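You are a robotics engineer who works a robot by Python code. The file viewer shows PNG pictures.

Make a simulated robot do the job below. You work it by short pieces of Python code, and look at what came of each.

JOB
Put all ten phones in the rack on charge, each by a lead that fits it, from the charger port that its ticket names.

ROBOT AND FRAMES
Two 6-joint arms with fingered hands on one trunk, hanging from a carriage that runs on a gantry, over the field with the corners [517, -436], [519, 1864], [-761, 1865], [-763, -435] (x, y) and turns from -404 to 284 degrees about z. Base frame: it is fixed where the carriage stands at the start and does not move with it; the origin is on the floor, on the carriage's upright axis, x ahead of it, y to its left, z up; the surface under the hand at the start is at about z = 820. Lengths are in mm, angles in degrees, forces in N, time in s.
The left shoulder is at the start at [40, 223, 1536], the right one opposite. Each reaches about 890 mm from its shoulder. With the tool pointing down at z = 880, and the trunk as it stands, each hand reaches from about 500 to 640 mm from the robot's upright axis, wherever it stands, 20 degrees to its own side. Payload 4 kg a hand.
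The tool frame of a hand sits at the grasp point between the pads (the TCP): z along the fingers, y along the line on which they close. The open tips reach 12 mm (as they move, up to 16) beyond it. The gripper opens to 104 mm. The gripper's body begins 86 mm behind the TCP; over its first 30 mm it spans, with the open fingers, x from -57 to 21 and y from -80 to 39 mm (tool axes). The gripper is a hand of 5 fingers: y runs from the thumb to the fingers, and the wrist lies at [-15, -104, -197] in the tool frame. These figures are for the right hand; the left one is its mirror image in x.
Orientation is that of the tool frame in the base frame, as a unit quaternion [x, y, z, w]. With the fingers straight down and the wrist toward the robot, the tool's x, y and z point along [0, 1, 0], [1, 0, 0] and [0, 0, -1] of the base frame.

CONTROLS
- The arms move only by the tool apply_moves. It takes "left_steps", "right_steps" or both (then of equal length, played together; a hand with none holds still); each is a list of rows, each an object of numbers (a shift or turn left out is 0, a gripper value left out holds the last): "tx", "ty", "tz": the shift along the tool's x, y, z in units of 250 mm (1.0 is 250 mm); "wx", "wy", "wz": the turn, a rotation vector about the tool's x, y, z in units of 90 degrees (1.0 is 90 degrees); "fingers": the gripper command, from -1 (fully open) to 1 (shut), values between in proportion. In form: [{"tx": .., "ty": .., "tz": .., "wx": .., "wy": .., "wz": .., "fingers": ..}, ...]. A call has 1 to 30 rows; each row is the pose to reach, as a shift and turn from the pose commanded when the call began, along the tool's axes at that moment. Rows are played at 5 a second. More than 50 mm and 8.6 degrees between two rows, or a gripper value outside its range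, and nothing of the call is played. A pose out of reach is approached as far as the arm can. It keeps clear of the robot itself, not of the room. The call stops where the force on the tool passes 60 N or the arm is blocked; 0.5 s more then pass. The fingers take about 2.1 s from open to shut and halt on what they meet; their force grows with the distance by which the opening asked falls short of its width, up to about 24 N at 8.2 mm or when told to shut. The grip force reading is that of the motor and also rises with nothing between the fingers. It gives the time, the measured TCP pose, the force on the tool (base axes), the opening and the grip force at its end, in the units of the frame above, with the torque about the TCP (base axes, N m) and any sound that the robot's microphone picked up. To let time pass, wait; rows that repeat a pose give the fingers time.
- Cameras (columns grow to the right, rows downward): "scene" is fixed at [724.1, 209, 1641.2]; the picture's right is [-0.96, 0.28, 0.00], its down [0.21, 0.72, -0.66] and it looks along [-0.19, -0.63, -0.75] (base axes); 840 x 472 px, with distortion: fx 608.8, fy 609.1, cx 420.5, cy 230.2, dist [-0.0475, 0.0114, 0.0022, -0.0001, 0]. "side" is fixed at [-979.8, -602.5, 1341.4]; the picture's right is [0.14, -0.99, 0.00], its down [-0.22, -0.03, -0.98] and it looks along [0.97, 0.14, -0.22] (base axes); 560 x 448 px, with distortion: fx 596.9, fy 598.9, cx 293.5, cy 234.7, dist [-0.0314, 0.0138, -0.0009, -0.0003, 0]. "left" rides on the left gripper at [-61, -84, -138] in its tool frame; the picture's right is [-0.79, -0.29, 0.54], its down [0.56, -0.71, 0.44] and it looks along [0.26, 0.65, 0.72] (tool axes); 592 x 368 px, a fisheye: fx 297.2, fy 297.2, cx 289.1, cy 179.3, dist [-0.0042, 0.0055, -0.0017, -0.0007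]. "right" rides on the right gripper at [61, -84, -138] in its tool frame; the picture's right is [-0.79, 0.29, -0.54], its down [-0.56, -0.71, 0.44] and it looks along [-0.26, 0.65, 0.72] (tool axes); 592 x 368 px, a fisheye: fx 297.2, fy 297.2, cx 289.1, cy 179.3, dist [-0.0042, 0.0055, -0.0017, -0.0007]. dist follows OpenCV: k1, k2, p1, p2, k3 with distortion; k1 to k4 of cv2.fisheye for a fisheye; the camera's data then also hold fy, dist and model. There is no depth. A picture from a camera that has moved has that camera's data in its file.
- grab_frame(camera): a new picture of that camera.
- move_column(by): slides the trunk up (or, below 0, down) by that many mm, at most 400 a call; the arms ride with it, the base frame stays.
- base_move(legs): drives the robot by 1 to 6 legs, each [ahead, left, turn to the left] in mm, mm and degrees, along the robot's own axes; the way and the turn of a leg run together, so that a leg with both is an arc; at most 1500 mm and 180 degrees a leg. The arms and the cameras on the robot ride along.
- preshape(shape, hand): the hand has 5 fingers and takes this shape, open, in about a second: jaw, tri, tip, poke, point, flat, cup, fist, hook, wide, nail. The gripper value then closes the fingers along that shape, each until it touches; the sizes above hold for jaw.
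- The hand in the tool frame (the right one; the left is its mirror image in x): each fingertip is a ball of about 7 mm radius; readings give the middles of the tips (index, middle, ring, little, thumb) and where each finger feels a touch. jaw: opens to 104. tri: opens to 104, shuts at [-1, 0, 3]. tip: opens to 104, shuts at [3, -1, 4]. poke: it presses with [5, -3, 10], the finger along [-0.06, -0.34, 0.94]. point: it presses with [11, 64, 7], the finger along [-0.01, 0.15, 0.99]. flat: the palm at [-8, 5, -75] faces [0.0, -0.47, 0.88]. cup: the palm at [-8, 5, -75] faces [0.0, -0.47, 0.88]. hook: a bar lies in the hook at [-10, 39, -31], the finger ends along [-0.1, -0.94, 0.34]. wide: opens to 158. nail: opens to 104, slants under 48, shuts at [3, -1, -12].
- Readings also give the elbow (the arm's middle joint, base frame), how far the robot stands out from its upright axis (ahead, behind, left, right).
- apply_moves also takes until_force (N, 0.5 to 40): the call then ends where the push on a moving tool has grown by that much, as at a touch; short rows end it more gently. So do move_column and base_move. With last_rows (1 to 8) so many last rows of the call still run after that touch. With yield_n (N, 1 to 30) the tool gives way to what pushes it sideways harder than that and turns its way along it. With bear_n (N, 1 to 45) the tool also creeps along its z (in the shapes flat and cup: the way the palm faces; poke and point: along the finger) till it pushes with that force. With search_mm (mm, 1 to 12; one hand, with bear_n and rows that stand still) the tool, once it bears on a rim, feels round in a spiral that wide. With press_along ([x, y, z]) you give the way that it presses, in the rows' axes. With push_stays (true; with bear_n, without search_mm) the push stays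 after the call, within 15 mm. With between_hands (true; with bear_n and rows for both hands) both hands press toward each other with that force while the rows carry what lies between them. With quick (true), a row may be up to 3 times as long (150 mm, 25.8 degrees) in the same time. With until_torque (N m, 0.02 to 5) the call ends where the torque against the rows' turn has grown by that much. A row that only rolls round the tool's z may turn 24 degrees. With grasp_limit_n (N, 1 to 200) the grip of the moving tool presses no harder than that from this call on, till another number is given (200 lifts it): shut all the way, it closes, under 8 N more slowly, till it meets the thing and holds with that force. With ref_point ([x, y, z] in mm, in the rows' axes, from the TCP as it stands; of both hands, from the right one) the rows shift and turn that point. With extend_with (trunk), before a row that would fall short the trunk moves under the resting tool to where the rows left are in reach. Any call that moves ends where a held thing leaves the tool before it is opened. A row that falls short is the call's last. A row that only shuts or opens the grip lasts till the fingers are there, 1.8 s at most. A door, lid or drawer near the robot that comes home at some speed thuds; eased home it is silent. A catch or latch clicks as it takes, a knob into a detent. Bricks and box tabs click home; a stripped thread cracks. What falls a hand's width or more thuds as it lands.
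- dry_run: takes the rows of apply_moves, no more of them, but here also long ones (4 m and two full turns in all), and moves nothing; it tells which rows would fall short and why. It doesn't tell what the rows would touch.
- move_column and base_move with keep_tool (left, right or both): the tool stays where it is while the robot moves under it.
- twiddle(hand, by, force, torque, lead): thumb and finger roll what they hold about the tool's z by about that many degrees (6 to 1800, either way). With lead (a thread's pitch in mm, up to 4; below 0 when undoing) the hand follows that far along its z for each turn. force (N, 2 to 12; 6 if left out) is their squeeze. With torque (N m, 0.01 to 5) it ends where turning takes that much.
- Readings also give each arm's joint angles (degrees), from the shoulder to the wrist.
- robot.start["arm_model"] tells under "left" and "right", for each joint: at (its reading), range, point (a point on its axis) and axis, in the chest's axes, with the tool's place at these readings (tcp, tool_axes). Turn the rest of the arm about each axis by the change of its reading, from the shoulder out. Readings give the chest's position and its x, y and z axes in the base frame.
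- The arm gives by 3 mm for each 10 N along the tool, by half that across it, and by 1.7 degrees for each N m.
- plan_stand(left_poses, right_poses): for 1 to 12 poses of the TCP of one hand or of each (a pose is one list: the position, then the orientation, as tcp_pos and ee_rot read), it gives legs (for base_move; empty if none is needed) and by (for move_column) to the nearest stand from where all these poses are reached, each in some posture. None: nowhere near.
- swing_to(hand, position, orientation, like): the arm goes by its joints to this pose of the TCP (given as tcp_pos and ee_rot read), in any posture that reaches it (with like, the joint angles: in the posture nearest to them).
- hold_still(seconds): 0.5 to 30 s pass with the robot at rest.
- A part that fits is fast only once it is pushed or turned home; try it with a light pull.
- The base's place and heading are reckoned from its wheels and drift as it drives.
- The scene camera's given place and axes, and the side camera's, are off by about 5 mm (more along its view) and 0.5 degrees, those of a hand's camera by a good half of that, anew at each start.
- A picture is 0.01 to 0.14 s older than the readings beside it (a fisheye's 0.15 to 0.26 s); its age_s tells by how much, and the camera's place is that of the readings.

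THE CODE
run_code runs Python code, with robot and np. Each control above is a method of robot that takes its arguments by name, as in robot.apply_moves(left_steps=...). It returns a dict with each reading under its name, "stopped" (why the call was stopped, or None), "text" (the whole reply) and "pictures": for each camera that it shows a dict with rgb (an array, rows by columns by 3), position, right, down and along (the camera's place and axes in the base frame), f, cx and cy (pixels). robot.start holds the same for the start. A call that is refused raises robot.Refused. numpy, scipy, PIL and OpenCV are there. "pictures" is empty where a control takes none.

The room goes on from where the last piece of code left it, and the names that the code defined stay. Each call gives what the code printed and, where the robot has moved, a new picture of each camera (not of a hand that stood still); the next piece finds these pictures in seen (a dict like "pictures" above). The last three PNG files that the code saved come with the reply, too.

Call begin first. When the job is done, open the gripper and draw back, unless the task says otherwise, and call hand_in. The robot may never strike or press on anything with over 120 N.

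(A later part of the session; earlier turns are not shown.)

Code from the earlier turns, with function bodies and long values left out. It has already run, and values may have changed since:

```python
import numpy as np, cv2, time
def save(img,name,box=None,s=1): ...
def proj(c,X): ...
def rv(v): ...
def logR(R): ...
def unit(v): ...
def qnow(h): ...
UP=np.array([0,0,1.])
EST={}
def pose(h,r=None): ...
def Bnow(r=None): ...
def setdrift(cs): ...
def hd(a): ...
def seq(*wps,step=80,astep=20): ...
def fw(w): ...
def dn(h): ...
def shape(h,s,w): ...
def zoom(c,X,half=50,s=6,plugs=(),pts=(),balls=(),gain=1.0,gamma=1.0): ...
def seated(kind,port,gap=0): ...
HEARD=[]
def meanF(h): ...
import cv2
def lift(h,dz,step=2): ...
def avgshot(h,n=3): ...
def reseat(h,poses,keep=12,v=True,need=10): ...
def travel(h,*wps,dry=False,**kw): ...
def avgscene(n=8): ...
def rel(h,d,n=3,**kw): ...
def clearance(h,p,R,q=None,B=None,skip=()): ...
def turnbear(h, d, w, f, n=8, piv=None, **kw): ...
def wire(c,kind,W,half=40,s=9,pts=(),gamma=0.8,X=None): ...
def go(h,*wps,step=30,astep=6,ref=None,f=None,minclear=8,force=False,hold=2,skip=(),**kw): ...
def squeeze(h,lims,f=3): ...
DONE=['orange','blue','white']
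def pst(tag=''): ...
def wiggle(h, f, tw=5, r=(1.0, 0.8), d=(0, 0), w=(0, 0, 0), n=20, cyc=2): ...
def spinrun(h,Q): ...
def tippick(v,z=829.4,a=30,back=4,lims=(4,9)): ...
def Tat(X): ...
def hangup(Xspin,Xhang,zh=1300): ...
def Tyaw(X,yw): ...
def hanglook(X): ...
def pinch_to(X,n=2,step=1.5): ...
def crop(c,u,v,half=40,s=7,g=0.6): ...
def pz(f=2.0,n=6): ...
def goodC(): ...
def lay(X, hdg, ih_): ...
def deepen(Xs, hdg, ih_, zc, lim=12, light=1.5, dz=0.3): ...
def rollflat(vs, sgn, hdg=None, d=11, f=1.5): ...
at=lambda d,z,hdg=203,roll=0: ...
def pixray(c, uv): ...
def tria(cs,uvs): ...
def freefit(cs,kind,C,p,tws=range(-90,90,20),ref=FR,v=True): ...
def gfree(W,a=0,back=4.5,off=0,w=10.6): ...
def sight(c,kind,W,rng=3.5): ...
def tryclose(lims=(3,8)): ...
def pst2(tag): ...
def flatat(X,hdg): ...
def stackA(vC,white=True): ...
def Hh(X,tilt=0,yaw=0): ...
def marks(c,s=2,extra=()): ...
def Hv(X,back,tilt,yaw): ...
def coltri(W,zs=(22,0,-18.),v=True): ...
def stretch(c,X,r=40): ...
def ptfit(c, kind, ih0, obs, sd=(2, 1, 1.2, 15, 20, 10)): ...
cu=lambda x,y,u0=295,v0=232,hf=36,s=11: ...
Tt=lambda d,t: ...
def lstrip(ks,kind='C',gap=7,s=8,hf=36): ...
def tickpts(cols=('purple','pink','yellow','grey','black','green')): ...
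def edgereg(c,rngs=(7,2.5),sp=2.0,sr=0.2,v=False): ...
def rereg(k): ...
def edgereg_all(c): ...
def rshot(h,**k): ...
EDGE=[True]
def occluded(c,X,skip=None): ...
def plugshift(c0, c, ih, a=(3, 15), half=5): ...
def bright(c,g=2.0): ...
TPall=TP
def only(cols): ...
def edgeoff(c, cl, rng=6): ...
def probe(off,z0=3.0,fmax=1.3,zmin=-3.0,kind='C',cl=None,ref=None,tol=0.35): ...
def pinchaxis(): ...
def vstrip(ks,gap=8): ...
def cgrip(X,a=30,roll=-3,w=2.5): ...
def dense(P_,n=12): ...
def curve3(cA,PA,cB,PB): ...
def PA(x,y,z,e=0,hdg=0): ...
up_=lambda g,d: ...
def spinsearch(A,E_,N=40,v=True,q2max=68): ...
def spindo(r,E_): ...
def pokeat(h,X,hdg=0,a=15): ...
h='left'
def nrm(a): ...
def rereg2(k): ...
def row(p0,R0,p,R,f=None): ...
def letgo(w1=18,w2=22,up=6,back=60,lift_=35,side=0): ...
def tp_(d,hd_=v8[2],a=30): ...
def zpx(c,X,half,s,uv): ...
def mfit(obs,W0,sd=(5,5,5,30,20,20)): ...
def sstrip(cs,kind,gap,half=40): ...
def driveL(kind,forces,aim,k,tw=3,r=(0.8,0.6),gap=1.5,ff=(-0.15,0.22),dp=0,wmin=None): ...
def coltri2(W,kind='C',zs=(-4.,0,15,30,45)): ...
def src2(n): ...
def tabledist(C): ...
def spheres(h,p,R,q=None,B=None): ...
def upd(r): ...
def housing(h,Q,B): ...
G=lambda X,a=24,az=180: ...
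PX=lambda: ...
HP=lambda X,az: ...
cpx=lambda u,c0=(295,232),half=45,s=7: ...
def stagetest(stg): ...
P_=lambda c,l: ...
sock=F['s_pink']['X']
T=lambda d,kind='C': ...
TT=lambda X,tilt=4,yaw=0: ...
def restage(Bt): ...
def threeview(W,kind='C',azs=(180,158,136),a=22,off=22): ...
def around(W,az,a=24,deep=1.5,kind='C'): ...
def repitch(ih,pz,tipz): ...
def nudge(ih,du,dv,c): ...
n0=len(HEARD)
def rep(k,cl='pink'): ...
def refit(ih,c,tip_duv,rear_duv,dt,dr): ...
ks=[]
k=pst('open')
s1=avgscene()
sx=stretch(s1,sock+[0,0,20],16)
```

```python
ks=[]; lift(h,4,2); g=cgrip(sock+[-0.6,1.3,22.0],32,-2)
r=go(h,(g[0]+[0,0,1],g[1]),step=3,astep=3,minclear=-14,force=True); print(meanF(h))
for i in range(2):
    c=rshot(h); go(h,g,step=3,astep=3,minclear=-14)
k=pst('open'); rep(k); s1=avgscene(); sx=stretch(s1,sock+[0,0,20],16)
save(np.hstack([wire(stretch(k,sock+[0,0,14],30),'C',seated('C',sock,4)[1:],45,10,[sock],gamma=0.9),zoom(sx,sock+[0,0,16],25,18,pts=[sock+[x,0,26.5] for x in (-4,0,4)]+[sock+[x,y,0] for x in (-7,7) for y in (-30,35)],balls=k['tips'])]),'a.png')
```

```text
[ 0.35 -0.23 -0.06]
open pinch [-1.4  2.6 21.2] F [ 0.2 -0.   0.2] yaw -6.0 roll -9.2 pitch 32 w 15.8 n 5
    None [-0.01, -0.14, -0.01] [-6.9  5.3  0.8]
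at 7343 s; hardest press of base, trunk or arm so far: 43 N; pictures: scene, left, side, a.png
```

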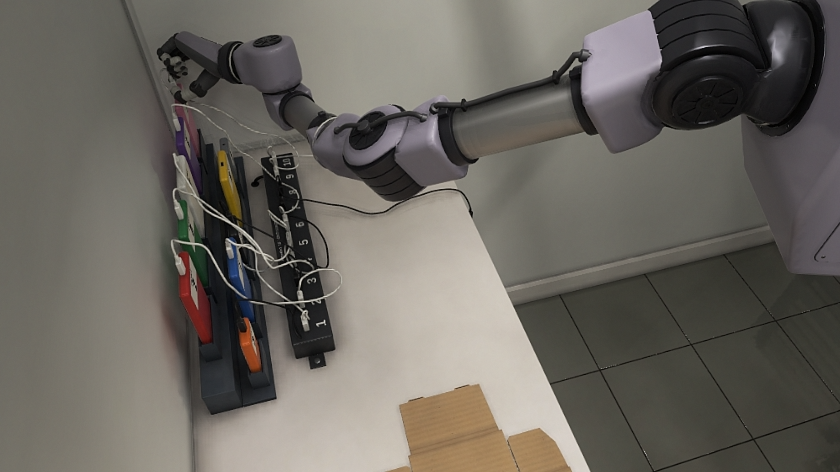

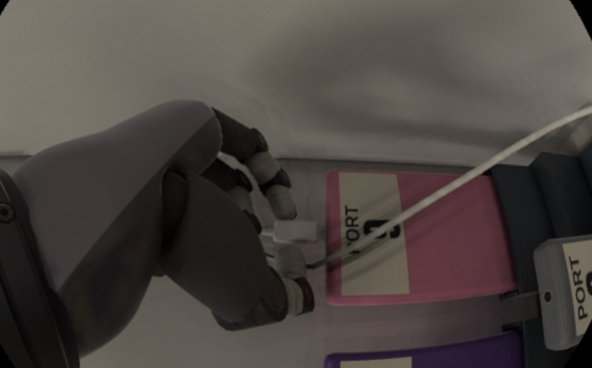

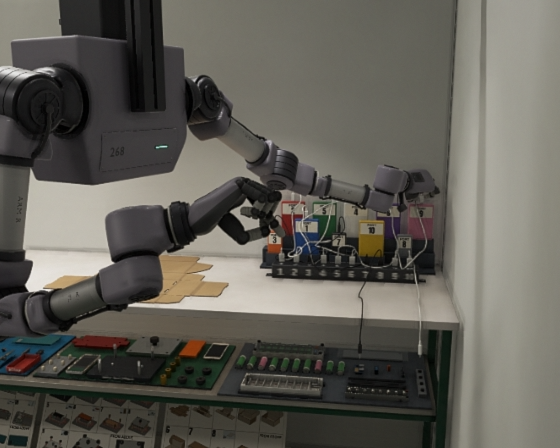

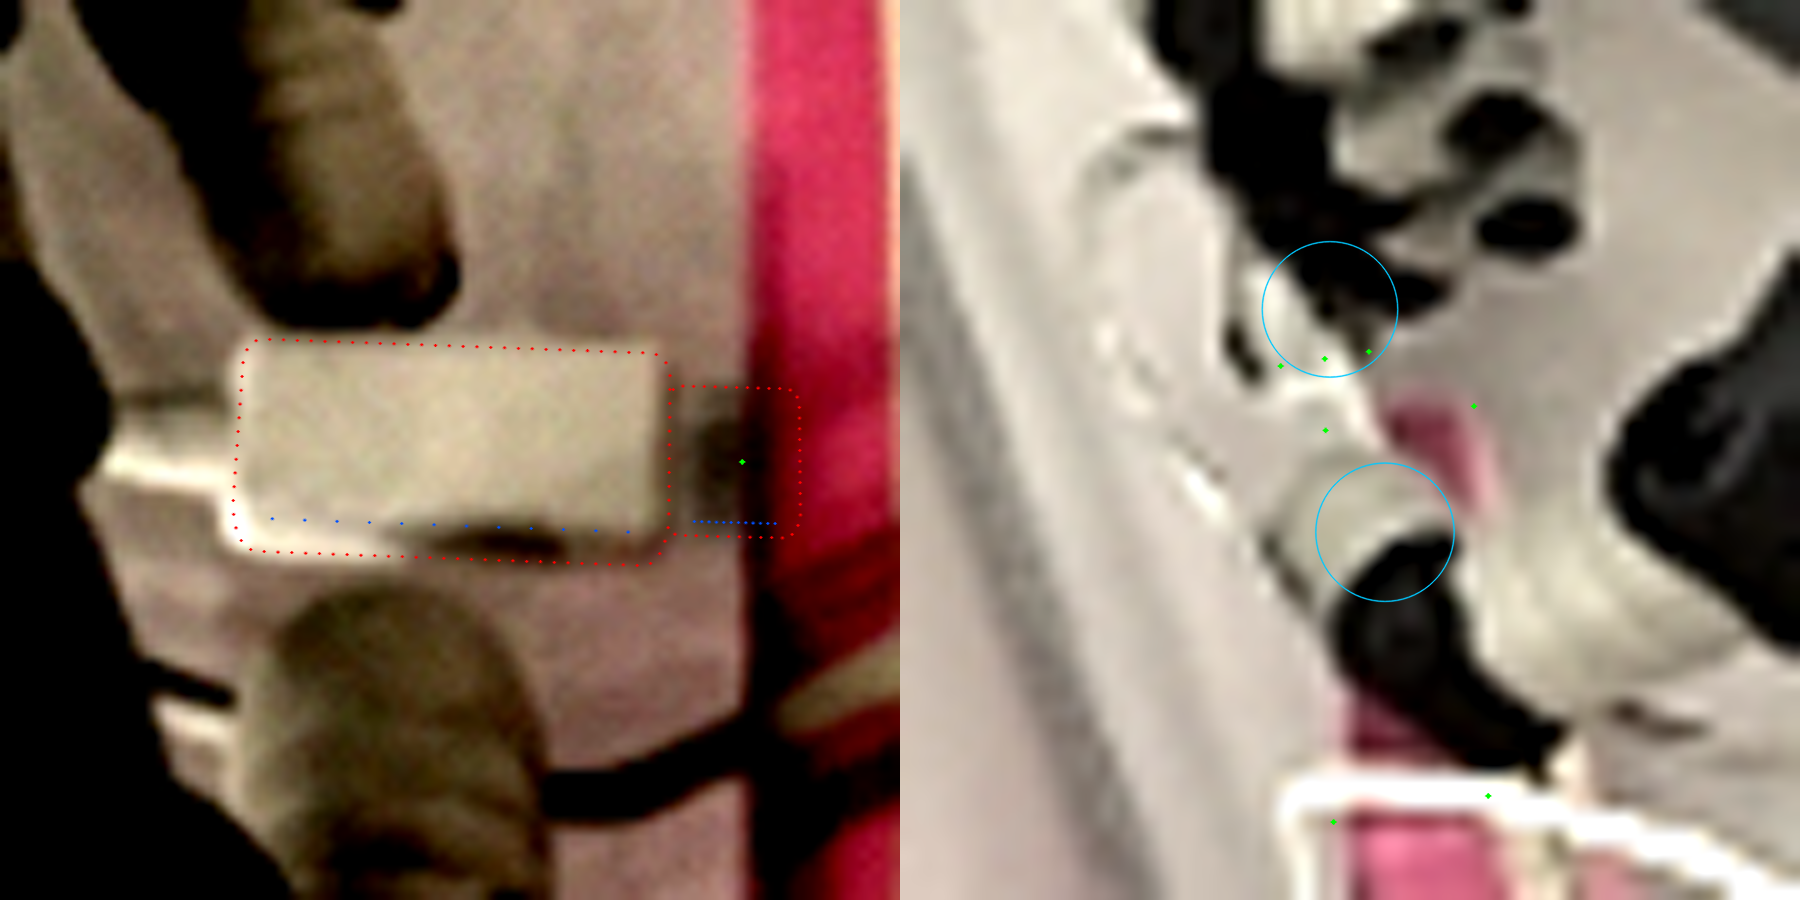

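```python
ks=[]; rel(h,[1.6,-1.2,0.5],n=2); k=pst('open')
for l_ in (5,10): upd(robot.apply_moves(**{h+'_steps':[{'fingers':1.0}]*5},grasp_limit_n=l_)); EST[h]=None
k=pst('shut'); rep(k); squeeze(h,(14,17),4); k=pst('sq'); rep(k); x0=k['m'][0]
for f_ in (8,10.5):
    wiggle(h,f_,tw=2.5,r=(0.6,0.4),d=(np.clip(0.8*(-0.3-k['m'][0])-0.15*(f_-k['Fm'][2]),-1.5,1.0),np.clip(0.8*(1.2-k['m'][1])+0.15*(f_-k['Fm'][2]),-1,1.5)),w=(np.clip(1.0*(k['Fm'][1]+0.4),-2,2),1,0),n=14); k=pst(str(f_)); rep(k)
    if len(HEARD)>n0 or k['Fm'][2]<f_-4 or k['rl']>12: break
print(HEARD[n0:]); vstrip(ks[-3:],1)
```

```text
open pinch [ 1.   0.1 22.3] F [-0.1  0.1  0.1] yaw -5.8 roll -9.2 pitch 32 w 15.8 n 5
shut pinch [ 1.6  0.9 22.2] F [-0.3  0.1 -0.4] yaw -4.0 roll -5.5 pitch 32 w 7.4 n 5
    [[-5.1, 4.3, -12.3], [-2.5, -8.1, -13.2]] [0.06, -0.17, -0.03] [-4.3  2.9  1.9]
sq pinch [ 2.5 -0.4 20.7] F [-0.  -0.6  3.9] yaw -3.0 roll 7.2 pitch 32 w 6.5 n 5
    [[-4.7, 5.4, -13.1], [-1.3, -6.2, -14.1]] [0.07, -0.08, 0.02] [-3.4  2.4 -0.8]
8 pinch [ 3.5 -0.4 19.4] F [ 0.3 -1.6  8.1] yaw -3.6 roll 9.9 pitch 33 w 6.5 n 5
    [[-4.8, 4.8, -13.5], [-0.5, -5.8, -13.6]] [0.1, -0.21, -0.02] [-3.1  2.4 -3.2]
10.5 pinch [ 1.7 -0.1 17.5] F [ 0.6 -2.9 10.3] yaw -4.7 roll 8.9 pitch 34 w 6.5 n 5
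    [[-5.4, 5.0, -12.0], [1.4, -5.7, -14.4]] [0.05, -0.15, 0.14] [-5.4  2.8 -5. ]
[]
at 7360 s; hardest press of base, trunk or arm so far: 43 N; pictures: scene, left, side, a.png
```

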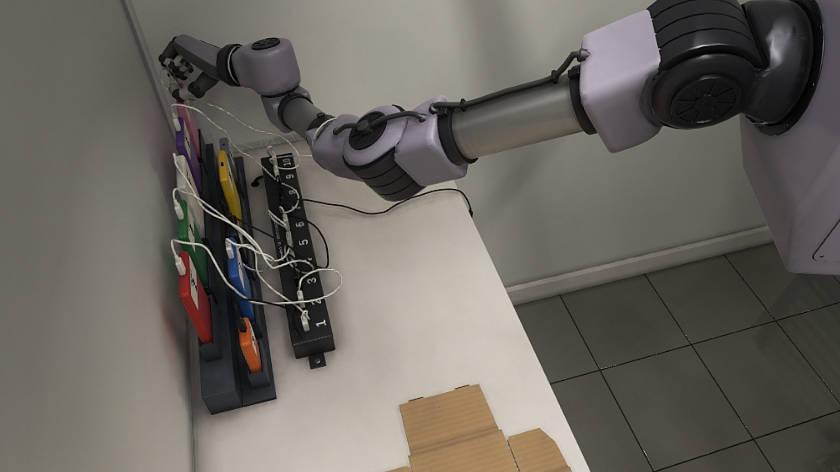

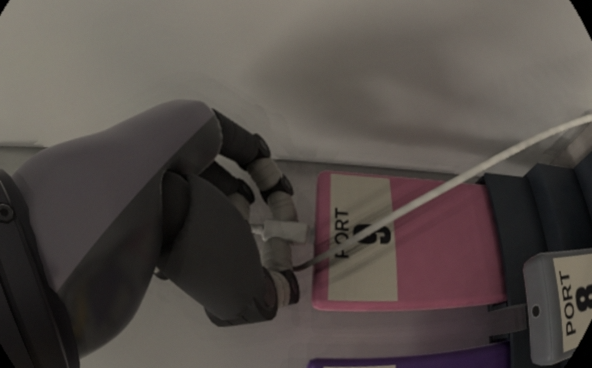

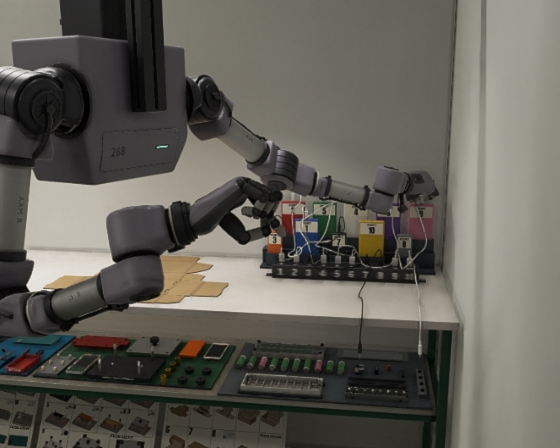

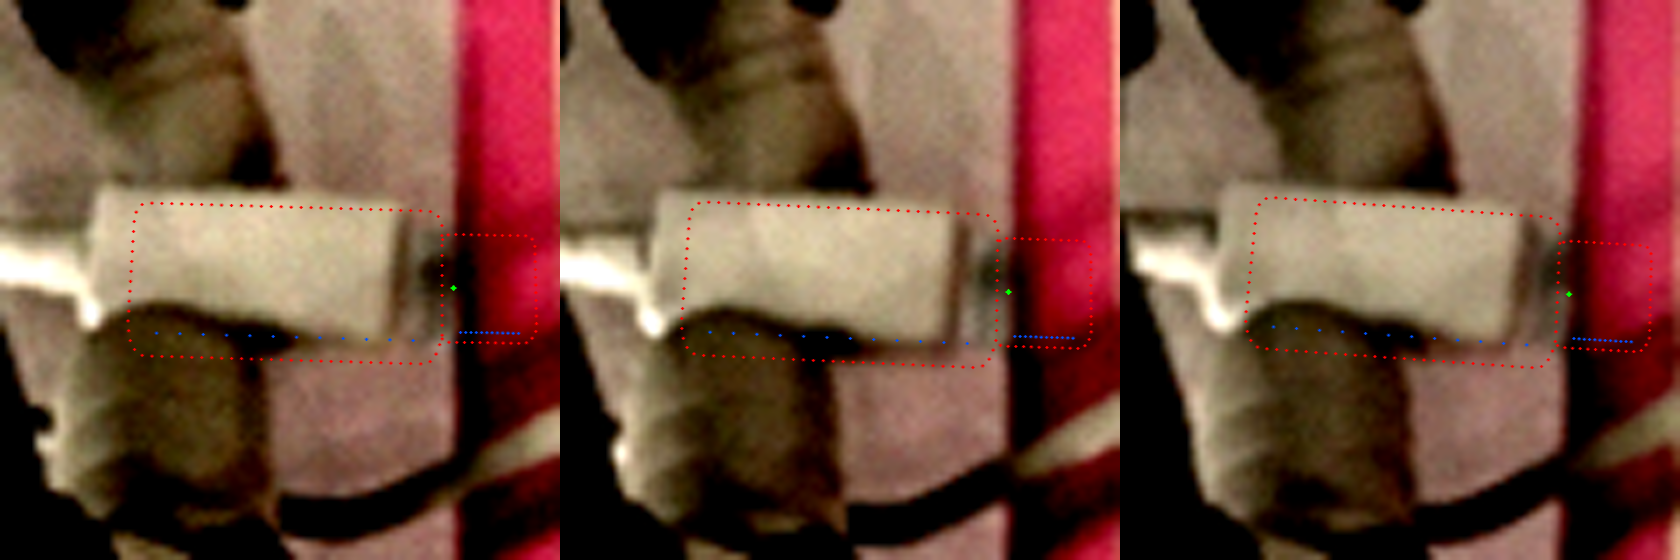

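```python
ks=[]; upd(robot.apply_moves(**{h+'_steps':[{'fingers':1.0}]*4},grasp_limit_n=8,bear_n=3.0,press_along=dn(h))); EST[h]=None
turnbear(h,(0,-1.0),(0,0,0),1.0,n=8); upd(robot.apply_moves(**{h+'_steps':[{'fingers':fw(w_)} for w_ in (10,12,16,16,16)]})); EST[h]=None; k=pst('open'); rep(k)
X=sock+[-1.0,0.8,21.8]; g=cgrip(X,31,-3); Q=rv([0,0,3]); g=(X+Q@(g[0]-X),Q@g[1]); print(clearance(h,*g))
go(h,(g[0]+[0,0,0.5],g[1]),step=3,astep=3,minclear=-14,force=True)
for i in range(4):
    c=rshot(h); e=np.mean(c['tips'],0)-(X+[-0.3,0,0]); print(np.round(e,1))
    if np.abs(e).max()<0.7: break
    rel(h,-e*0.8,n=1)
k=pst('open'); rep(k)
for l_ in (5,10): upd(robot.apply_moves(**{h+'_steps':[{'fingers':1.0}]*5},grasp_limit_n=l_)); EST[h]=None
k=pst('shut'); rep(k); vstrip(ks,3.5)
```

```text
open pinch [-1.5  0.6 17.9] F [ 0.2 -0.2  0.2] yaw -5.6 roll -11.3 pitch 34 w 15.9 n 5
    None [0.04, -0.14, 0.07] [-7.6  4.3 -2.6]
(8.7, 'wally', 6)
[-1.  -0.2  0.4]
[ 0.  -0.5  0.3]
open pinch [-1.2  0.3 22.1] F [ 0.   0.2 -0.4] yaw -8.1 roll -11.4 pitch 31 w 16.0 n 5
    None [0.11, -0.15, -0.0] [-6.7  3.8  1.3]
shut pinch [-0.7  2.  22.2] F [-0.1 -0.5 -0.1] yaw -5.5 roll -3.4 pitch 31 w 7.9 n 5
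    [[-4.2, 5.3, -12.0], [-3.1, -7.2, -11.9]] [0.04, -0.14, 0.03] [-6.7  4.4  1.1]
at 7373 s; hardest press of base, trunk or arm so far: 43 N; pictures: scene, left, side, a.png
```

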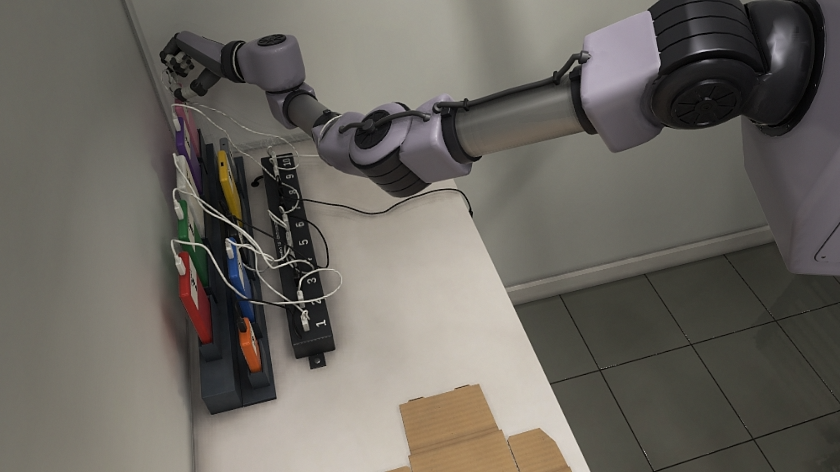

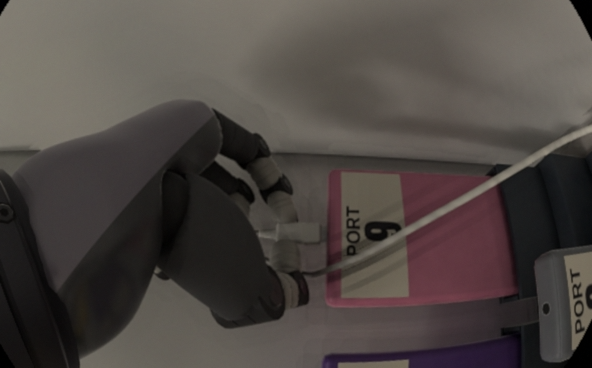

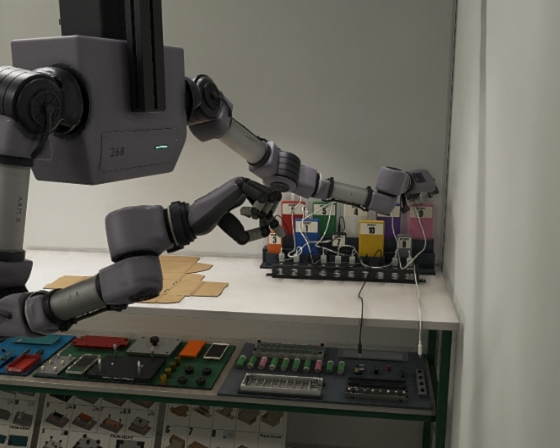

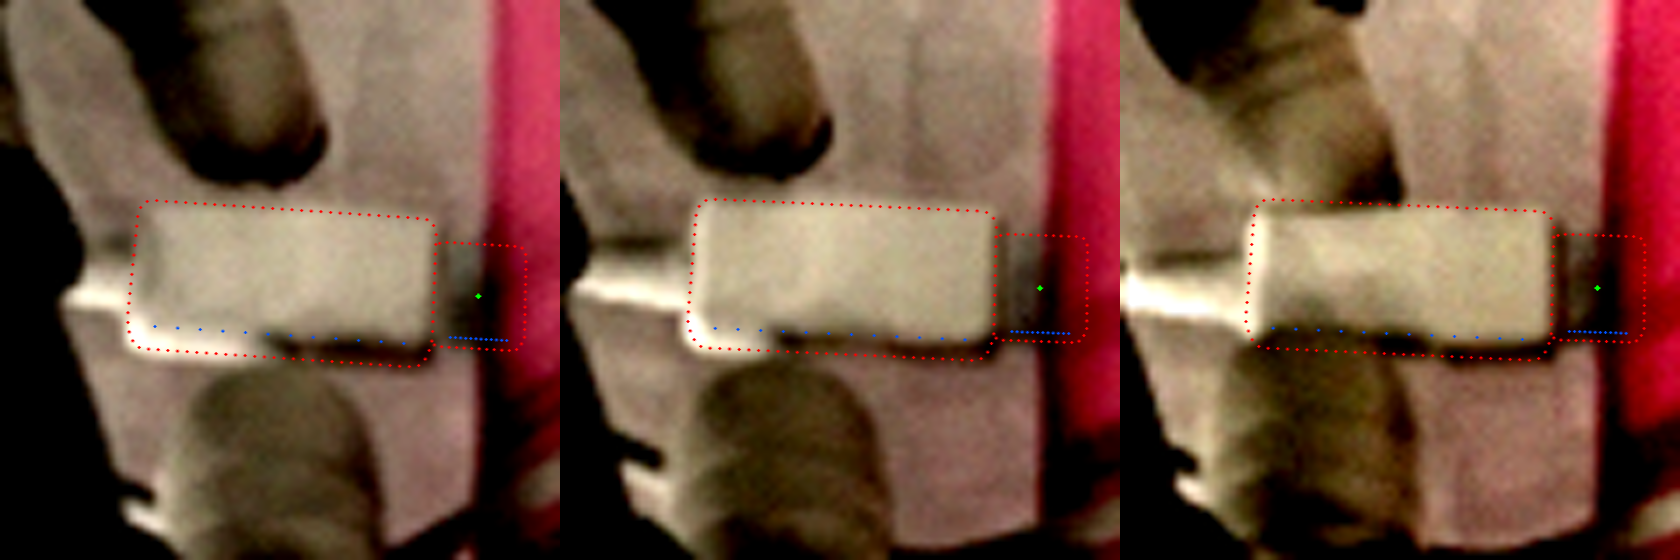

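```python
ks=[]; squeeze(h,(14,),3); k=pst('sq'); rep(k)
for f_ in (7,10):
    wiggle(h,f_,tw=3,r=(0.9,0.5),d=(np.clip(0.8*(-1.2-k['m'][0])-0.2*(f_-k['Fm'][2]),-2,1.0),np.clip(0.6*(1.0-k['m'][1])+0.1*(f_-k['Fm'][2]),-1,1.2)),w=(np.clip(1.0*(k['Fm'][1]+0.4),-2,2),0,0),n=14); k=pst(str(f_)); rep(k)
    if len(HEARD)>n0 or k['Fm'][2]<f_-4 or k['rl']>12: break
print(HEARD[n0:]); vstrip(ks[-3:],3.5); s1=avgscene(); sx=stretch(s1,sock+[0,0,20],16); save(zoom(sx,sock+[0,0,16],25,18,pts=[sock+[x,0,26] for x in (-4,0,4)]+[sock+[x,y,0] for x in (-7,7) for y in (-30,35)]),'b.png')
```

```text
sq pinch [-0.9  0.8 21.2] F [-0.  -1.1  2.4] yaw -8.5 roll -1.4 pitch 31 w 7.0 n 5
    [[-4.6, 6.8, -11.2], [-1.8, -6.2, -13.2]] [0.03, -0.14, 0.0] [-6.5  3.6 -0.2]
7 pinch [-1.1  1.  19.6] F [0.  0.3 7.4] yaw -5.7 roll -2.4 pitch 31 w 7.1 n 5
    [[-5.3, 4.4, -12.0], [-2.0, -6.1, -12.9]] [0.04, -0.14, 0.03] [-6.9  3.3 -1.9]
>> heard: snap t 7383.0
10 pinch [-2.3  1.7 17.1] F [ 0.1  1.1 10.4] yaw -7.3 roll -3.0 pitch 31 w 7.7 n 5
    [[-5.1, 4.7, -13.1], [-2.5, -7.0, -13.7]] [0.02, -0.08, 0.06] [-7.   4.2 -4.4]
[(7383.0, 'heard: snap')]
at 7384 s; hardest press of base, trunk or arm so far: 43 N; pictures: scene, left, side, a.png, b.png
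```

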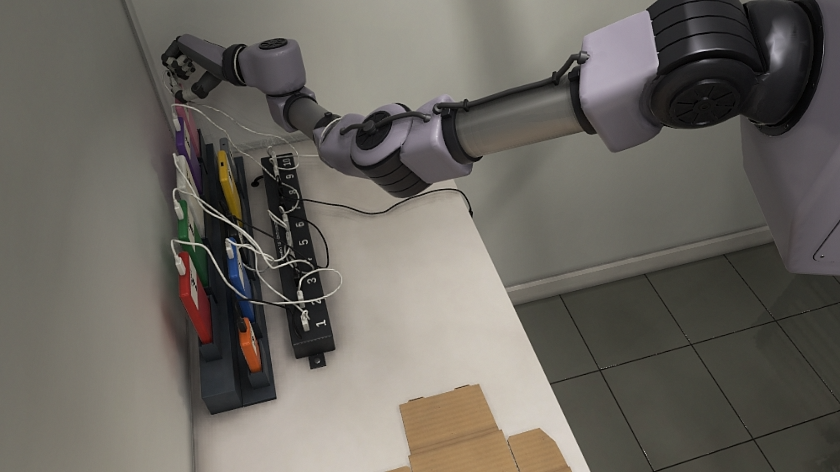

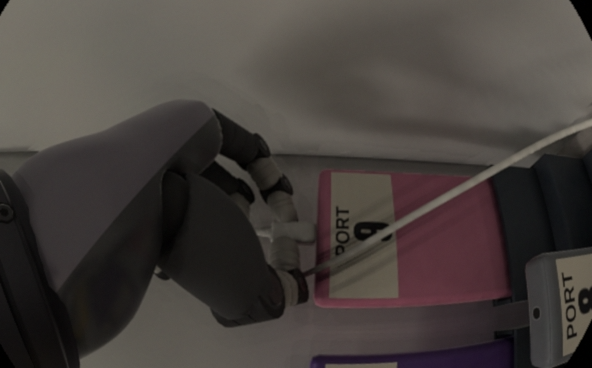

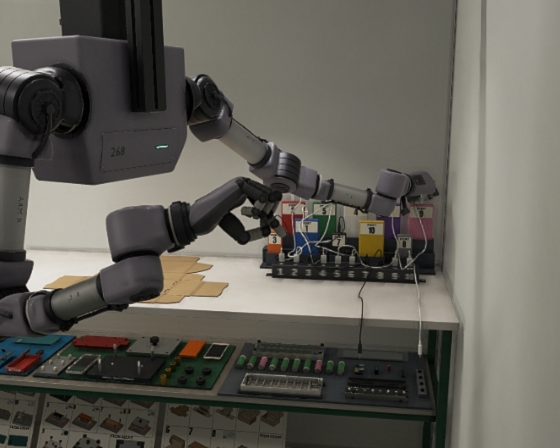

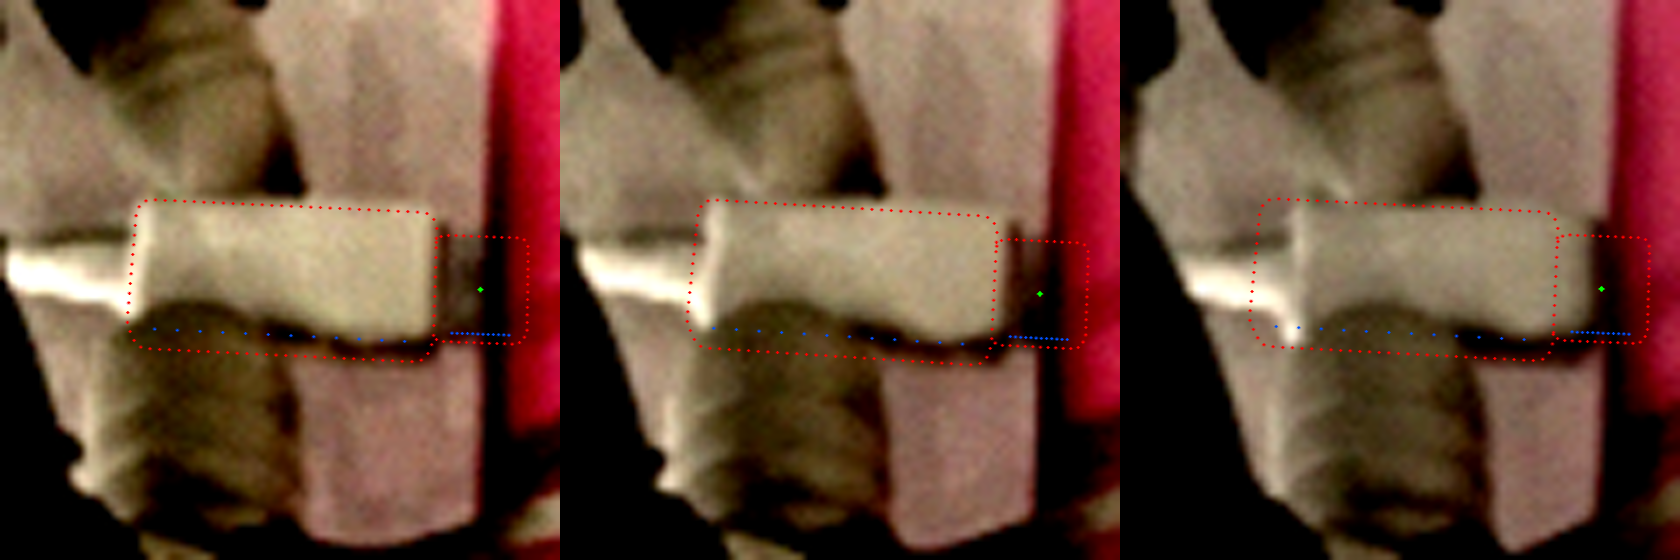

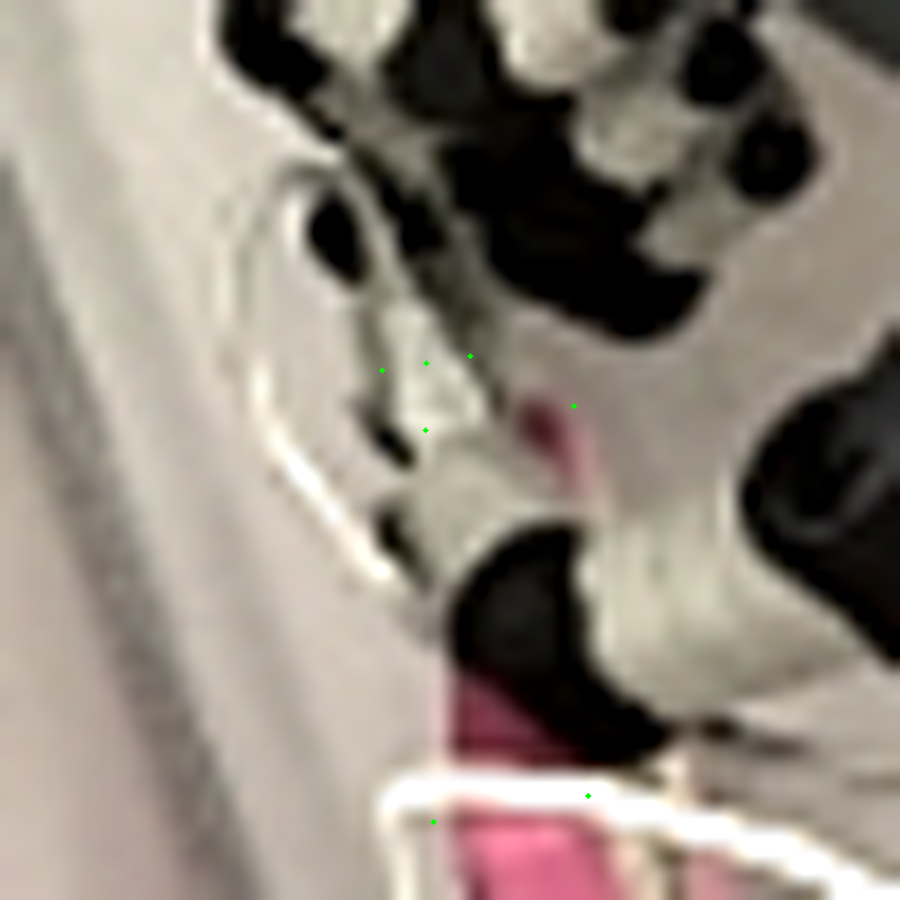

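```python
letgo(w1=16,w2=19,up=4,back=60,lift_=30,side=6); DONE.append('pink'); c2=avgshot(h,4); print(meanF(h),HEARD[n0:])
p_,R_=pose(h); travel(h,(p_+[-80,25,25],R_),(p_+[-170,50,30],R_),minclear=-3,step=12); TP=TPall; s1=avgscene(); c3=avgshot(h,3)
save(np.hstack([wire(stretch(c2,sock+[0,0,12],30),'C',seated('C',sock,1.0)[1:],40,9,[sock],1.0),cv2.resize(s1['rgb'][60:240,140:400],(1040,720),interpolation=cv2.INTER_CUBIC)]),'a.png'); save(c3['rgb'],'b.png',(300,60,592,368),4)
```

```text
l w 14.7 g 0.0 F [0.11, -0.27, 0.02] I [-7.5, 14.5, -11.0] T [-1.1, -16.6, -13.1] touch None [] 
l w 17.6 g 0.1 F [-0.05, -0.08, 0.11] I [-6.9, 15.6, -10.5] T [-0.8, -16.9, -12.3] touch None [] 
[-0.08  0.09  0.11] [(7383.0, 'heard: snap')]
  stand None poses 4 score 29 [ -2  48 101 -30 -86  31]
at 7399 s; hardest press of base, trunk or arm so far: 43 N; pictures: scene, left, side, a.png, b.png
```

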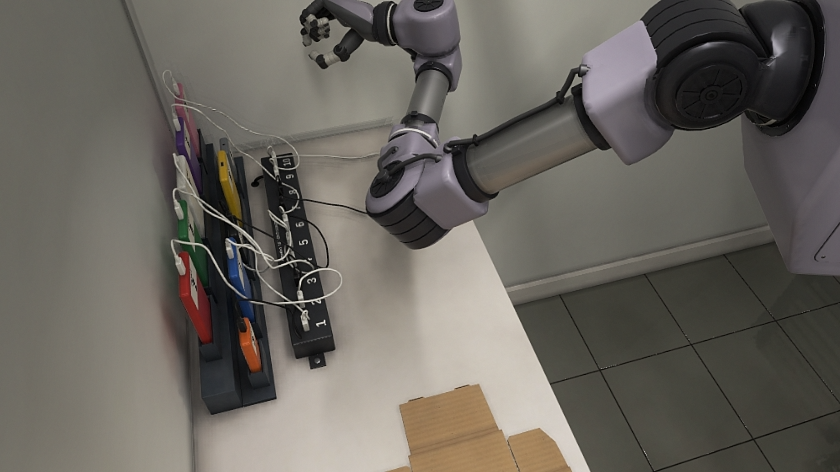

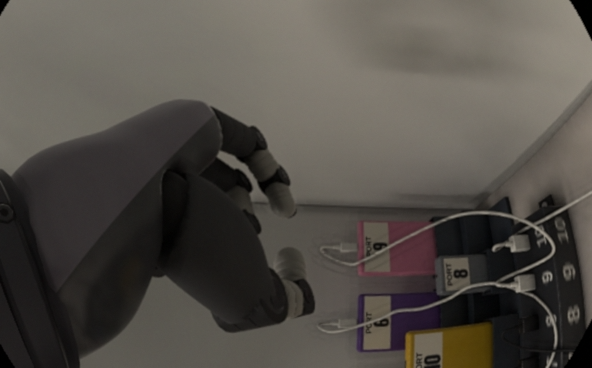

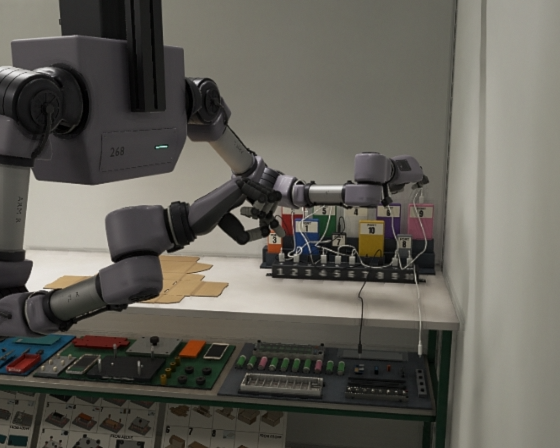

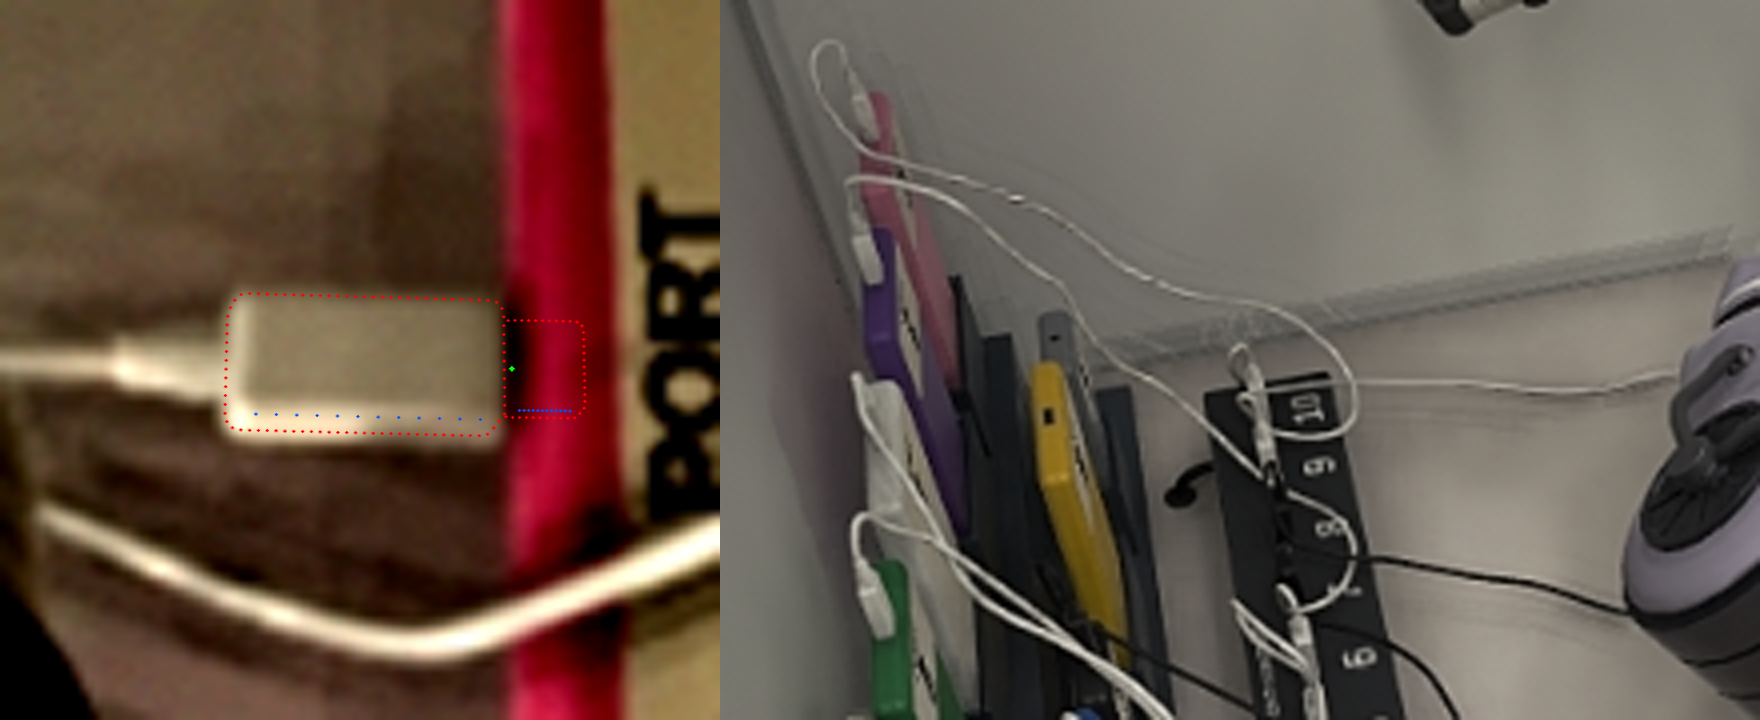

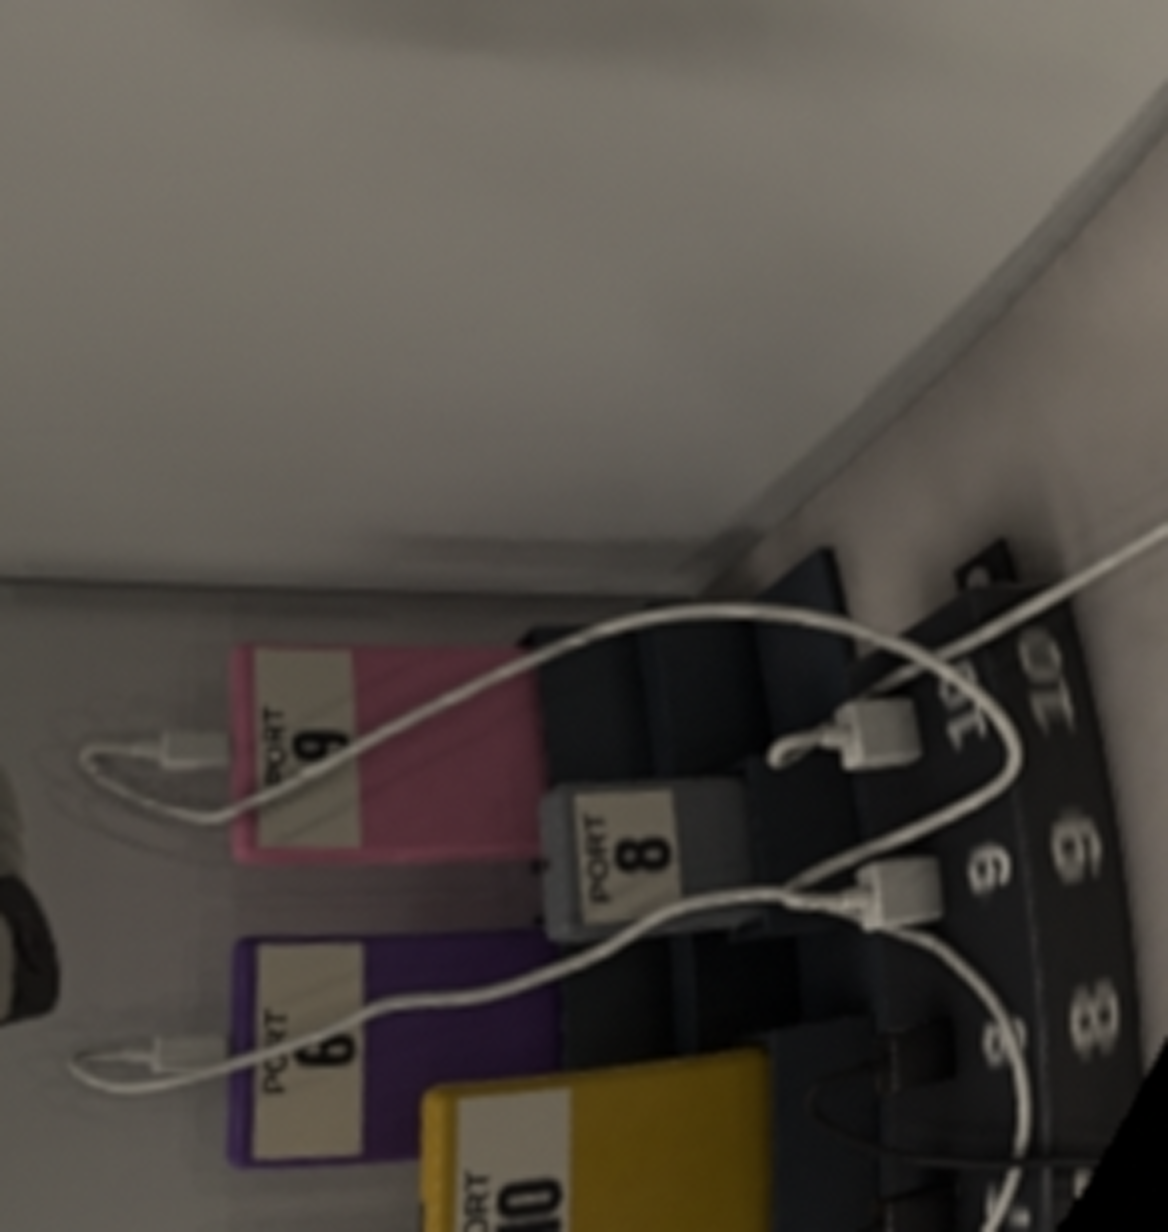

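```python
EDGE[0]=False; shape(h,'nail',24); EST[h]=None; X0=np.array([395,-574,750.])
travel(h,Hh((480,-600,1020),15),Hh((300,-570,900),15),minclear=10)
ps=seq(Hh((300,-570,900),15),Hv(X0,90,10,0),gfree((X0,-UP,hd(160)),24,off=30),gfree((X0,-UP,hd(205)),24,off=30),gfree((X0,-UP,hd(180)),24)); print([clearance(h,*g)[:3] for g in ps][::2])
reseat(h,ps,keep=20,need=12); EST[h]=None
c1=rshot(h,wide=True); print(c1['n'],Bnow(),np.round(qnow(h)))
if c1['n']>=5: setdrift([c1])
cs=[]
for g in (Hv(X0+[0,0,20],85,10,0),gfree((X0+[0,-12,0],-UP,hd(185)),24,off=45)):
    go(h,g,step=15,minclear=10); upd(robot.hold_still(seconds=0.8)); cs.append(avgshot(h,4))
print([(k['n'],np.round(proj(k,X0))) for k in cs])
save(np.hstack([zoom(k,X0,80,5,pts=[X0],gamma=0.55) for k in cs]),'a.png')
```

```text
stand [   0.   30. 1390. -110.] poses 8 score 29 [ 13   6  46 -92 -72  56]
[(137.8, 'table', 10), (110.2, 'table', 7), (35.9, 'table', 10), (40.4, 'table', 7), (25.7, 'table', 7)]
reseat 30 [ -50.  -70. 1340. -120.] way 28 [-19  18  86 -73 -84  46] [-15  22  54 -69 -65  73]
13 [ -51.22  -69.3  1341.5  -120.27] [-19.  18.   0.  86. -73. -84.  47.]
drift yaw 0.03 at work [-1.02  1.94  0.  ]
[(0, array([369., 264.])), (0, array([330., 271.]))]
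at 7426 s; hardest press of base, trunk or arm so far: 43 N; pictures: scene, right, left, side, a.png
```

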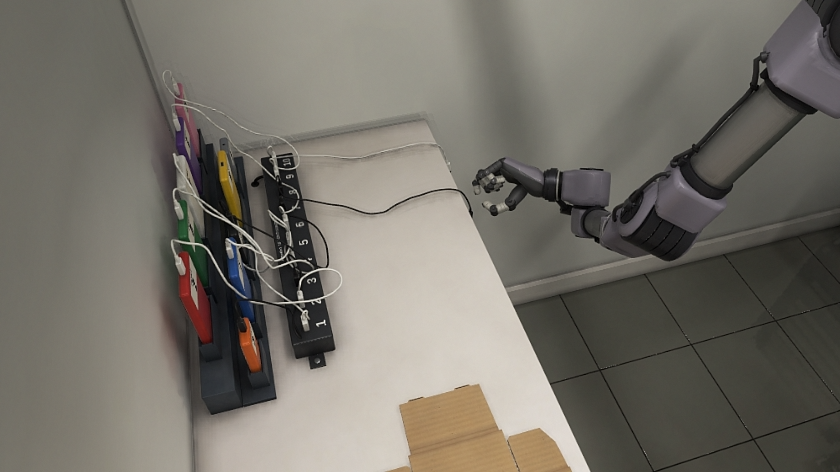

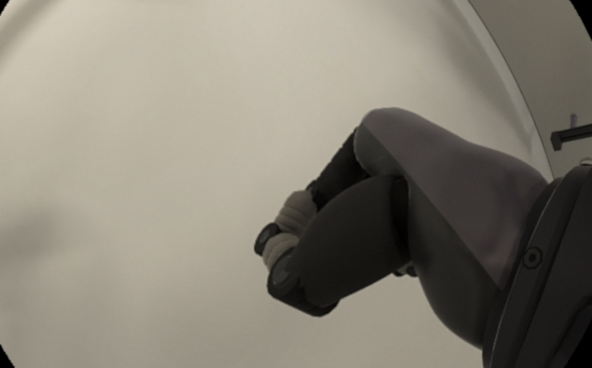

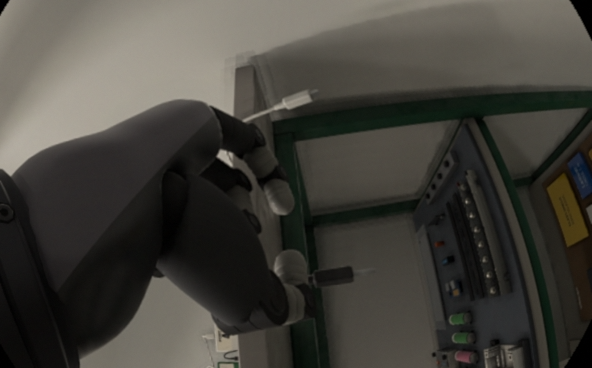

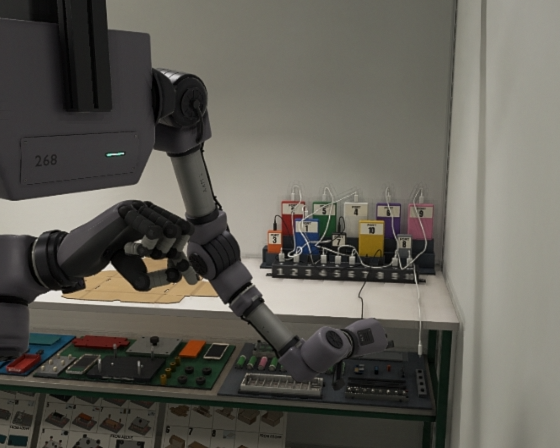

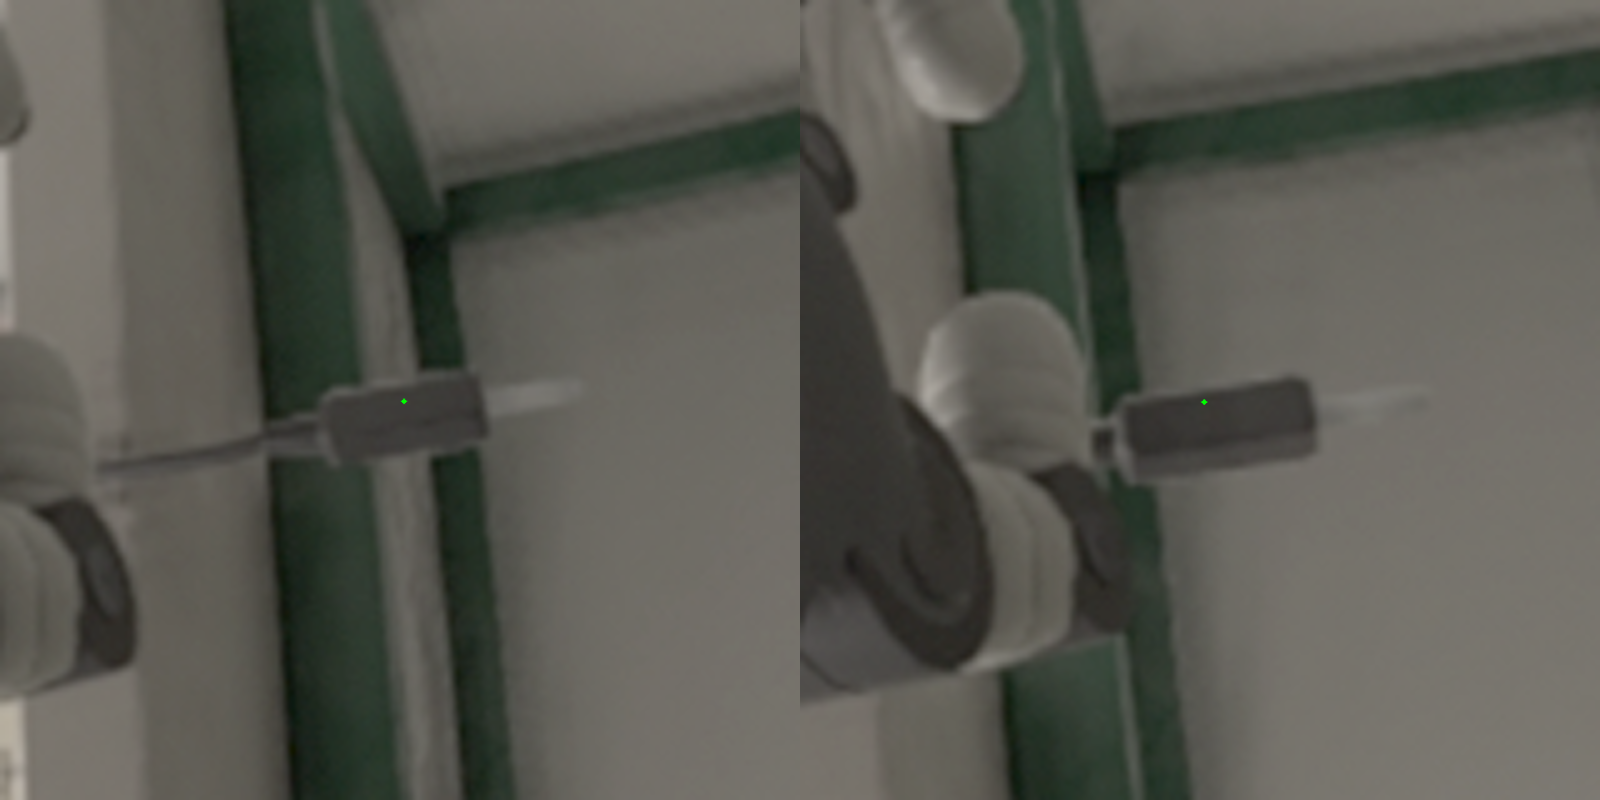

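```python
Xc,e1=tria(cs,[zpx(cs[0],X0,80,5,(405,418)),zpx(cs[1],X0,80,5,(418,428))]); print(Xc,e1)
W0=(np.array([395,-572,748.]),unit([0,0,-1]),hd(188)); cs=[]
for az in (208,185,160):
    go(h,gfree((W0[0],-UP,hd(az)),22,off=34),gfree((W0[0],-UP,hd(az)),22,off=20),step=8,astep=4,minclear=0); upd(robot.hold_still(seconds=1.0)); cs.append(avgshot(h,5))
W1=freefit(cs,'O',W0[0],W0[1],tws=(-20,0,20),ref=W0[2]); print(W1,np.degrees(np.arctan2(W1[2][1],W1[2][0])))
save(np.hstack([wire(k,'O',W1,44,7,gamma=0.55) for k in cs]),'a.png')
```

```text
[ 383.65 -568.52  748.76] [[-0.0, 0.1], [0.0, -0.1]]
[(0.165, [-1.1, -2.6, 5.5, 8.8, -12.7, -2.0]), (0.164, [-1.3, -2.5, 5.1, 12.7, -6.8, -1.4]), (0.162, [-0.9, -1.4, 3.9, 32.9, -6.7, -1.5])]
(array([ 389.14, -570.16,  749.08]), array([-0.22,  0.02, -0.97]), array([-0.98,  0.01,  0.22])) 179.28250456471966
at 7438 s; hardest press of base, trunk or arm so far: 43 N; pictures: scene, left, side, a.png
```

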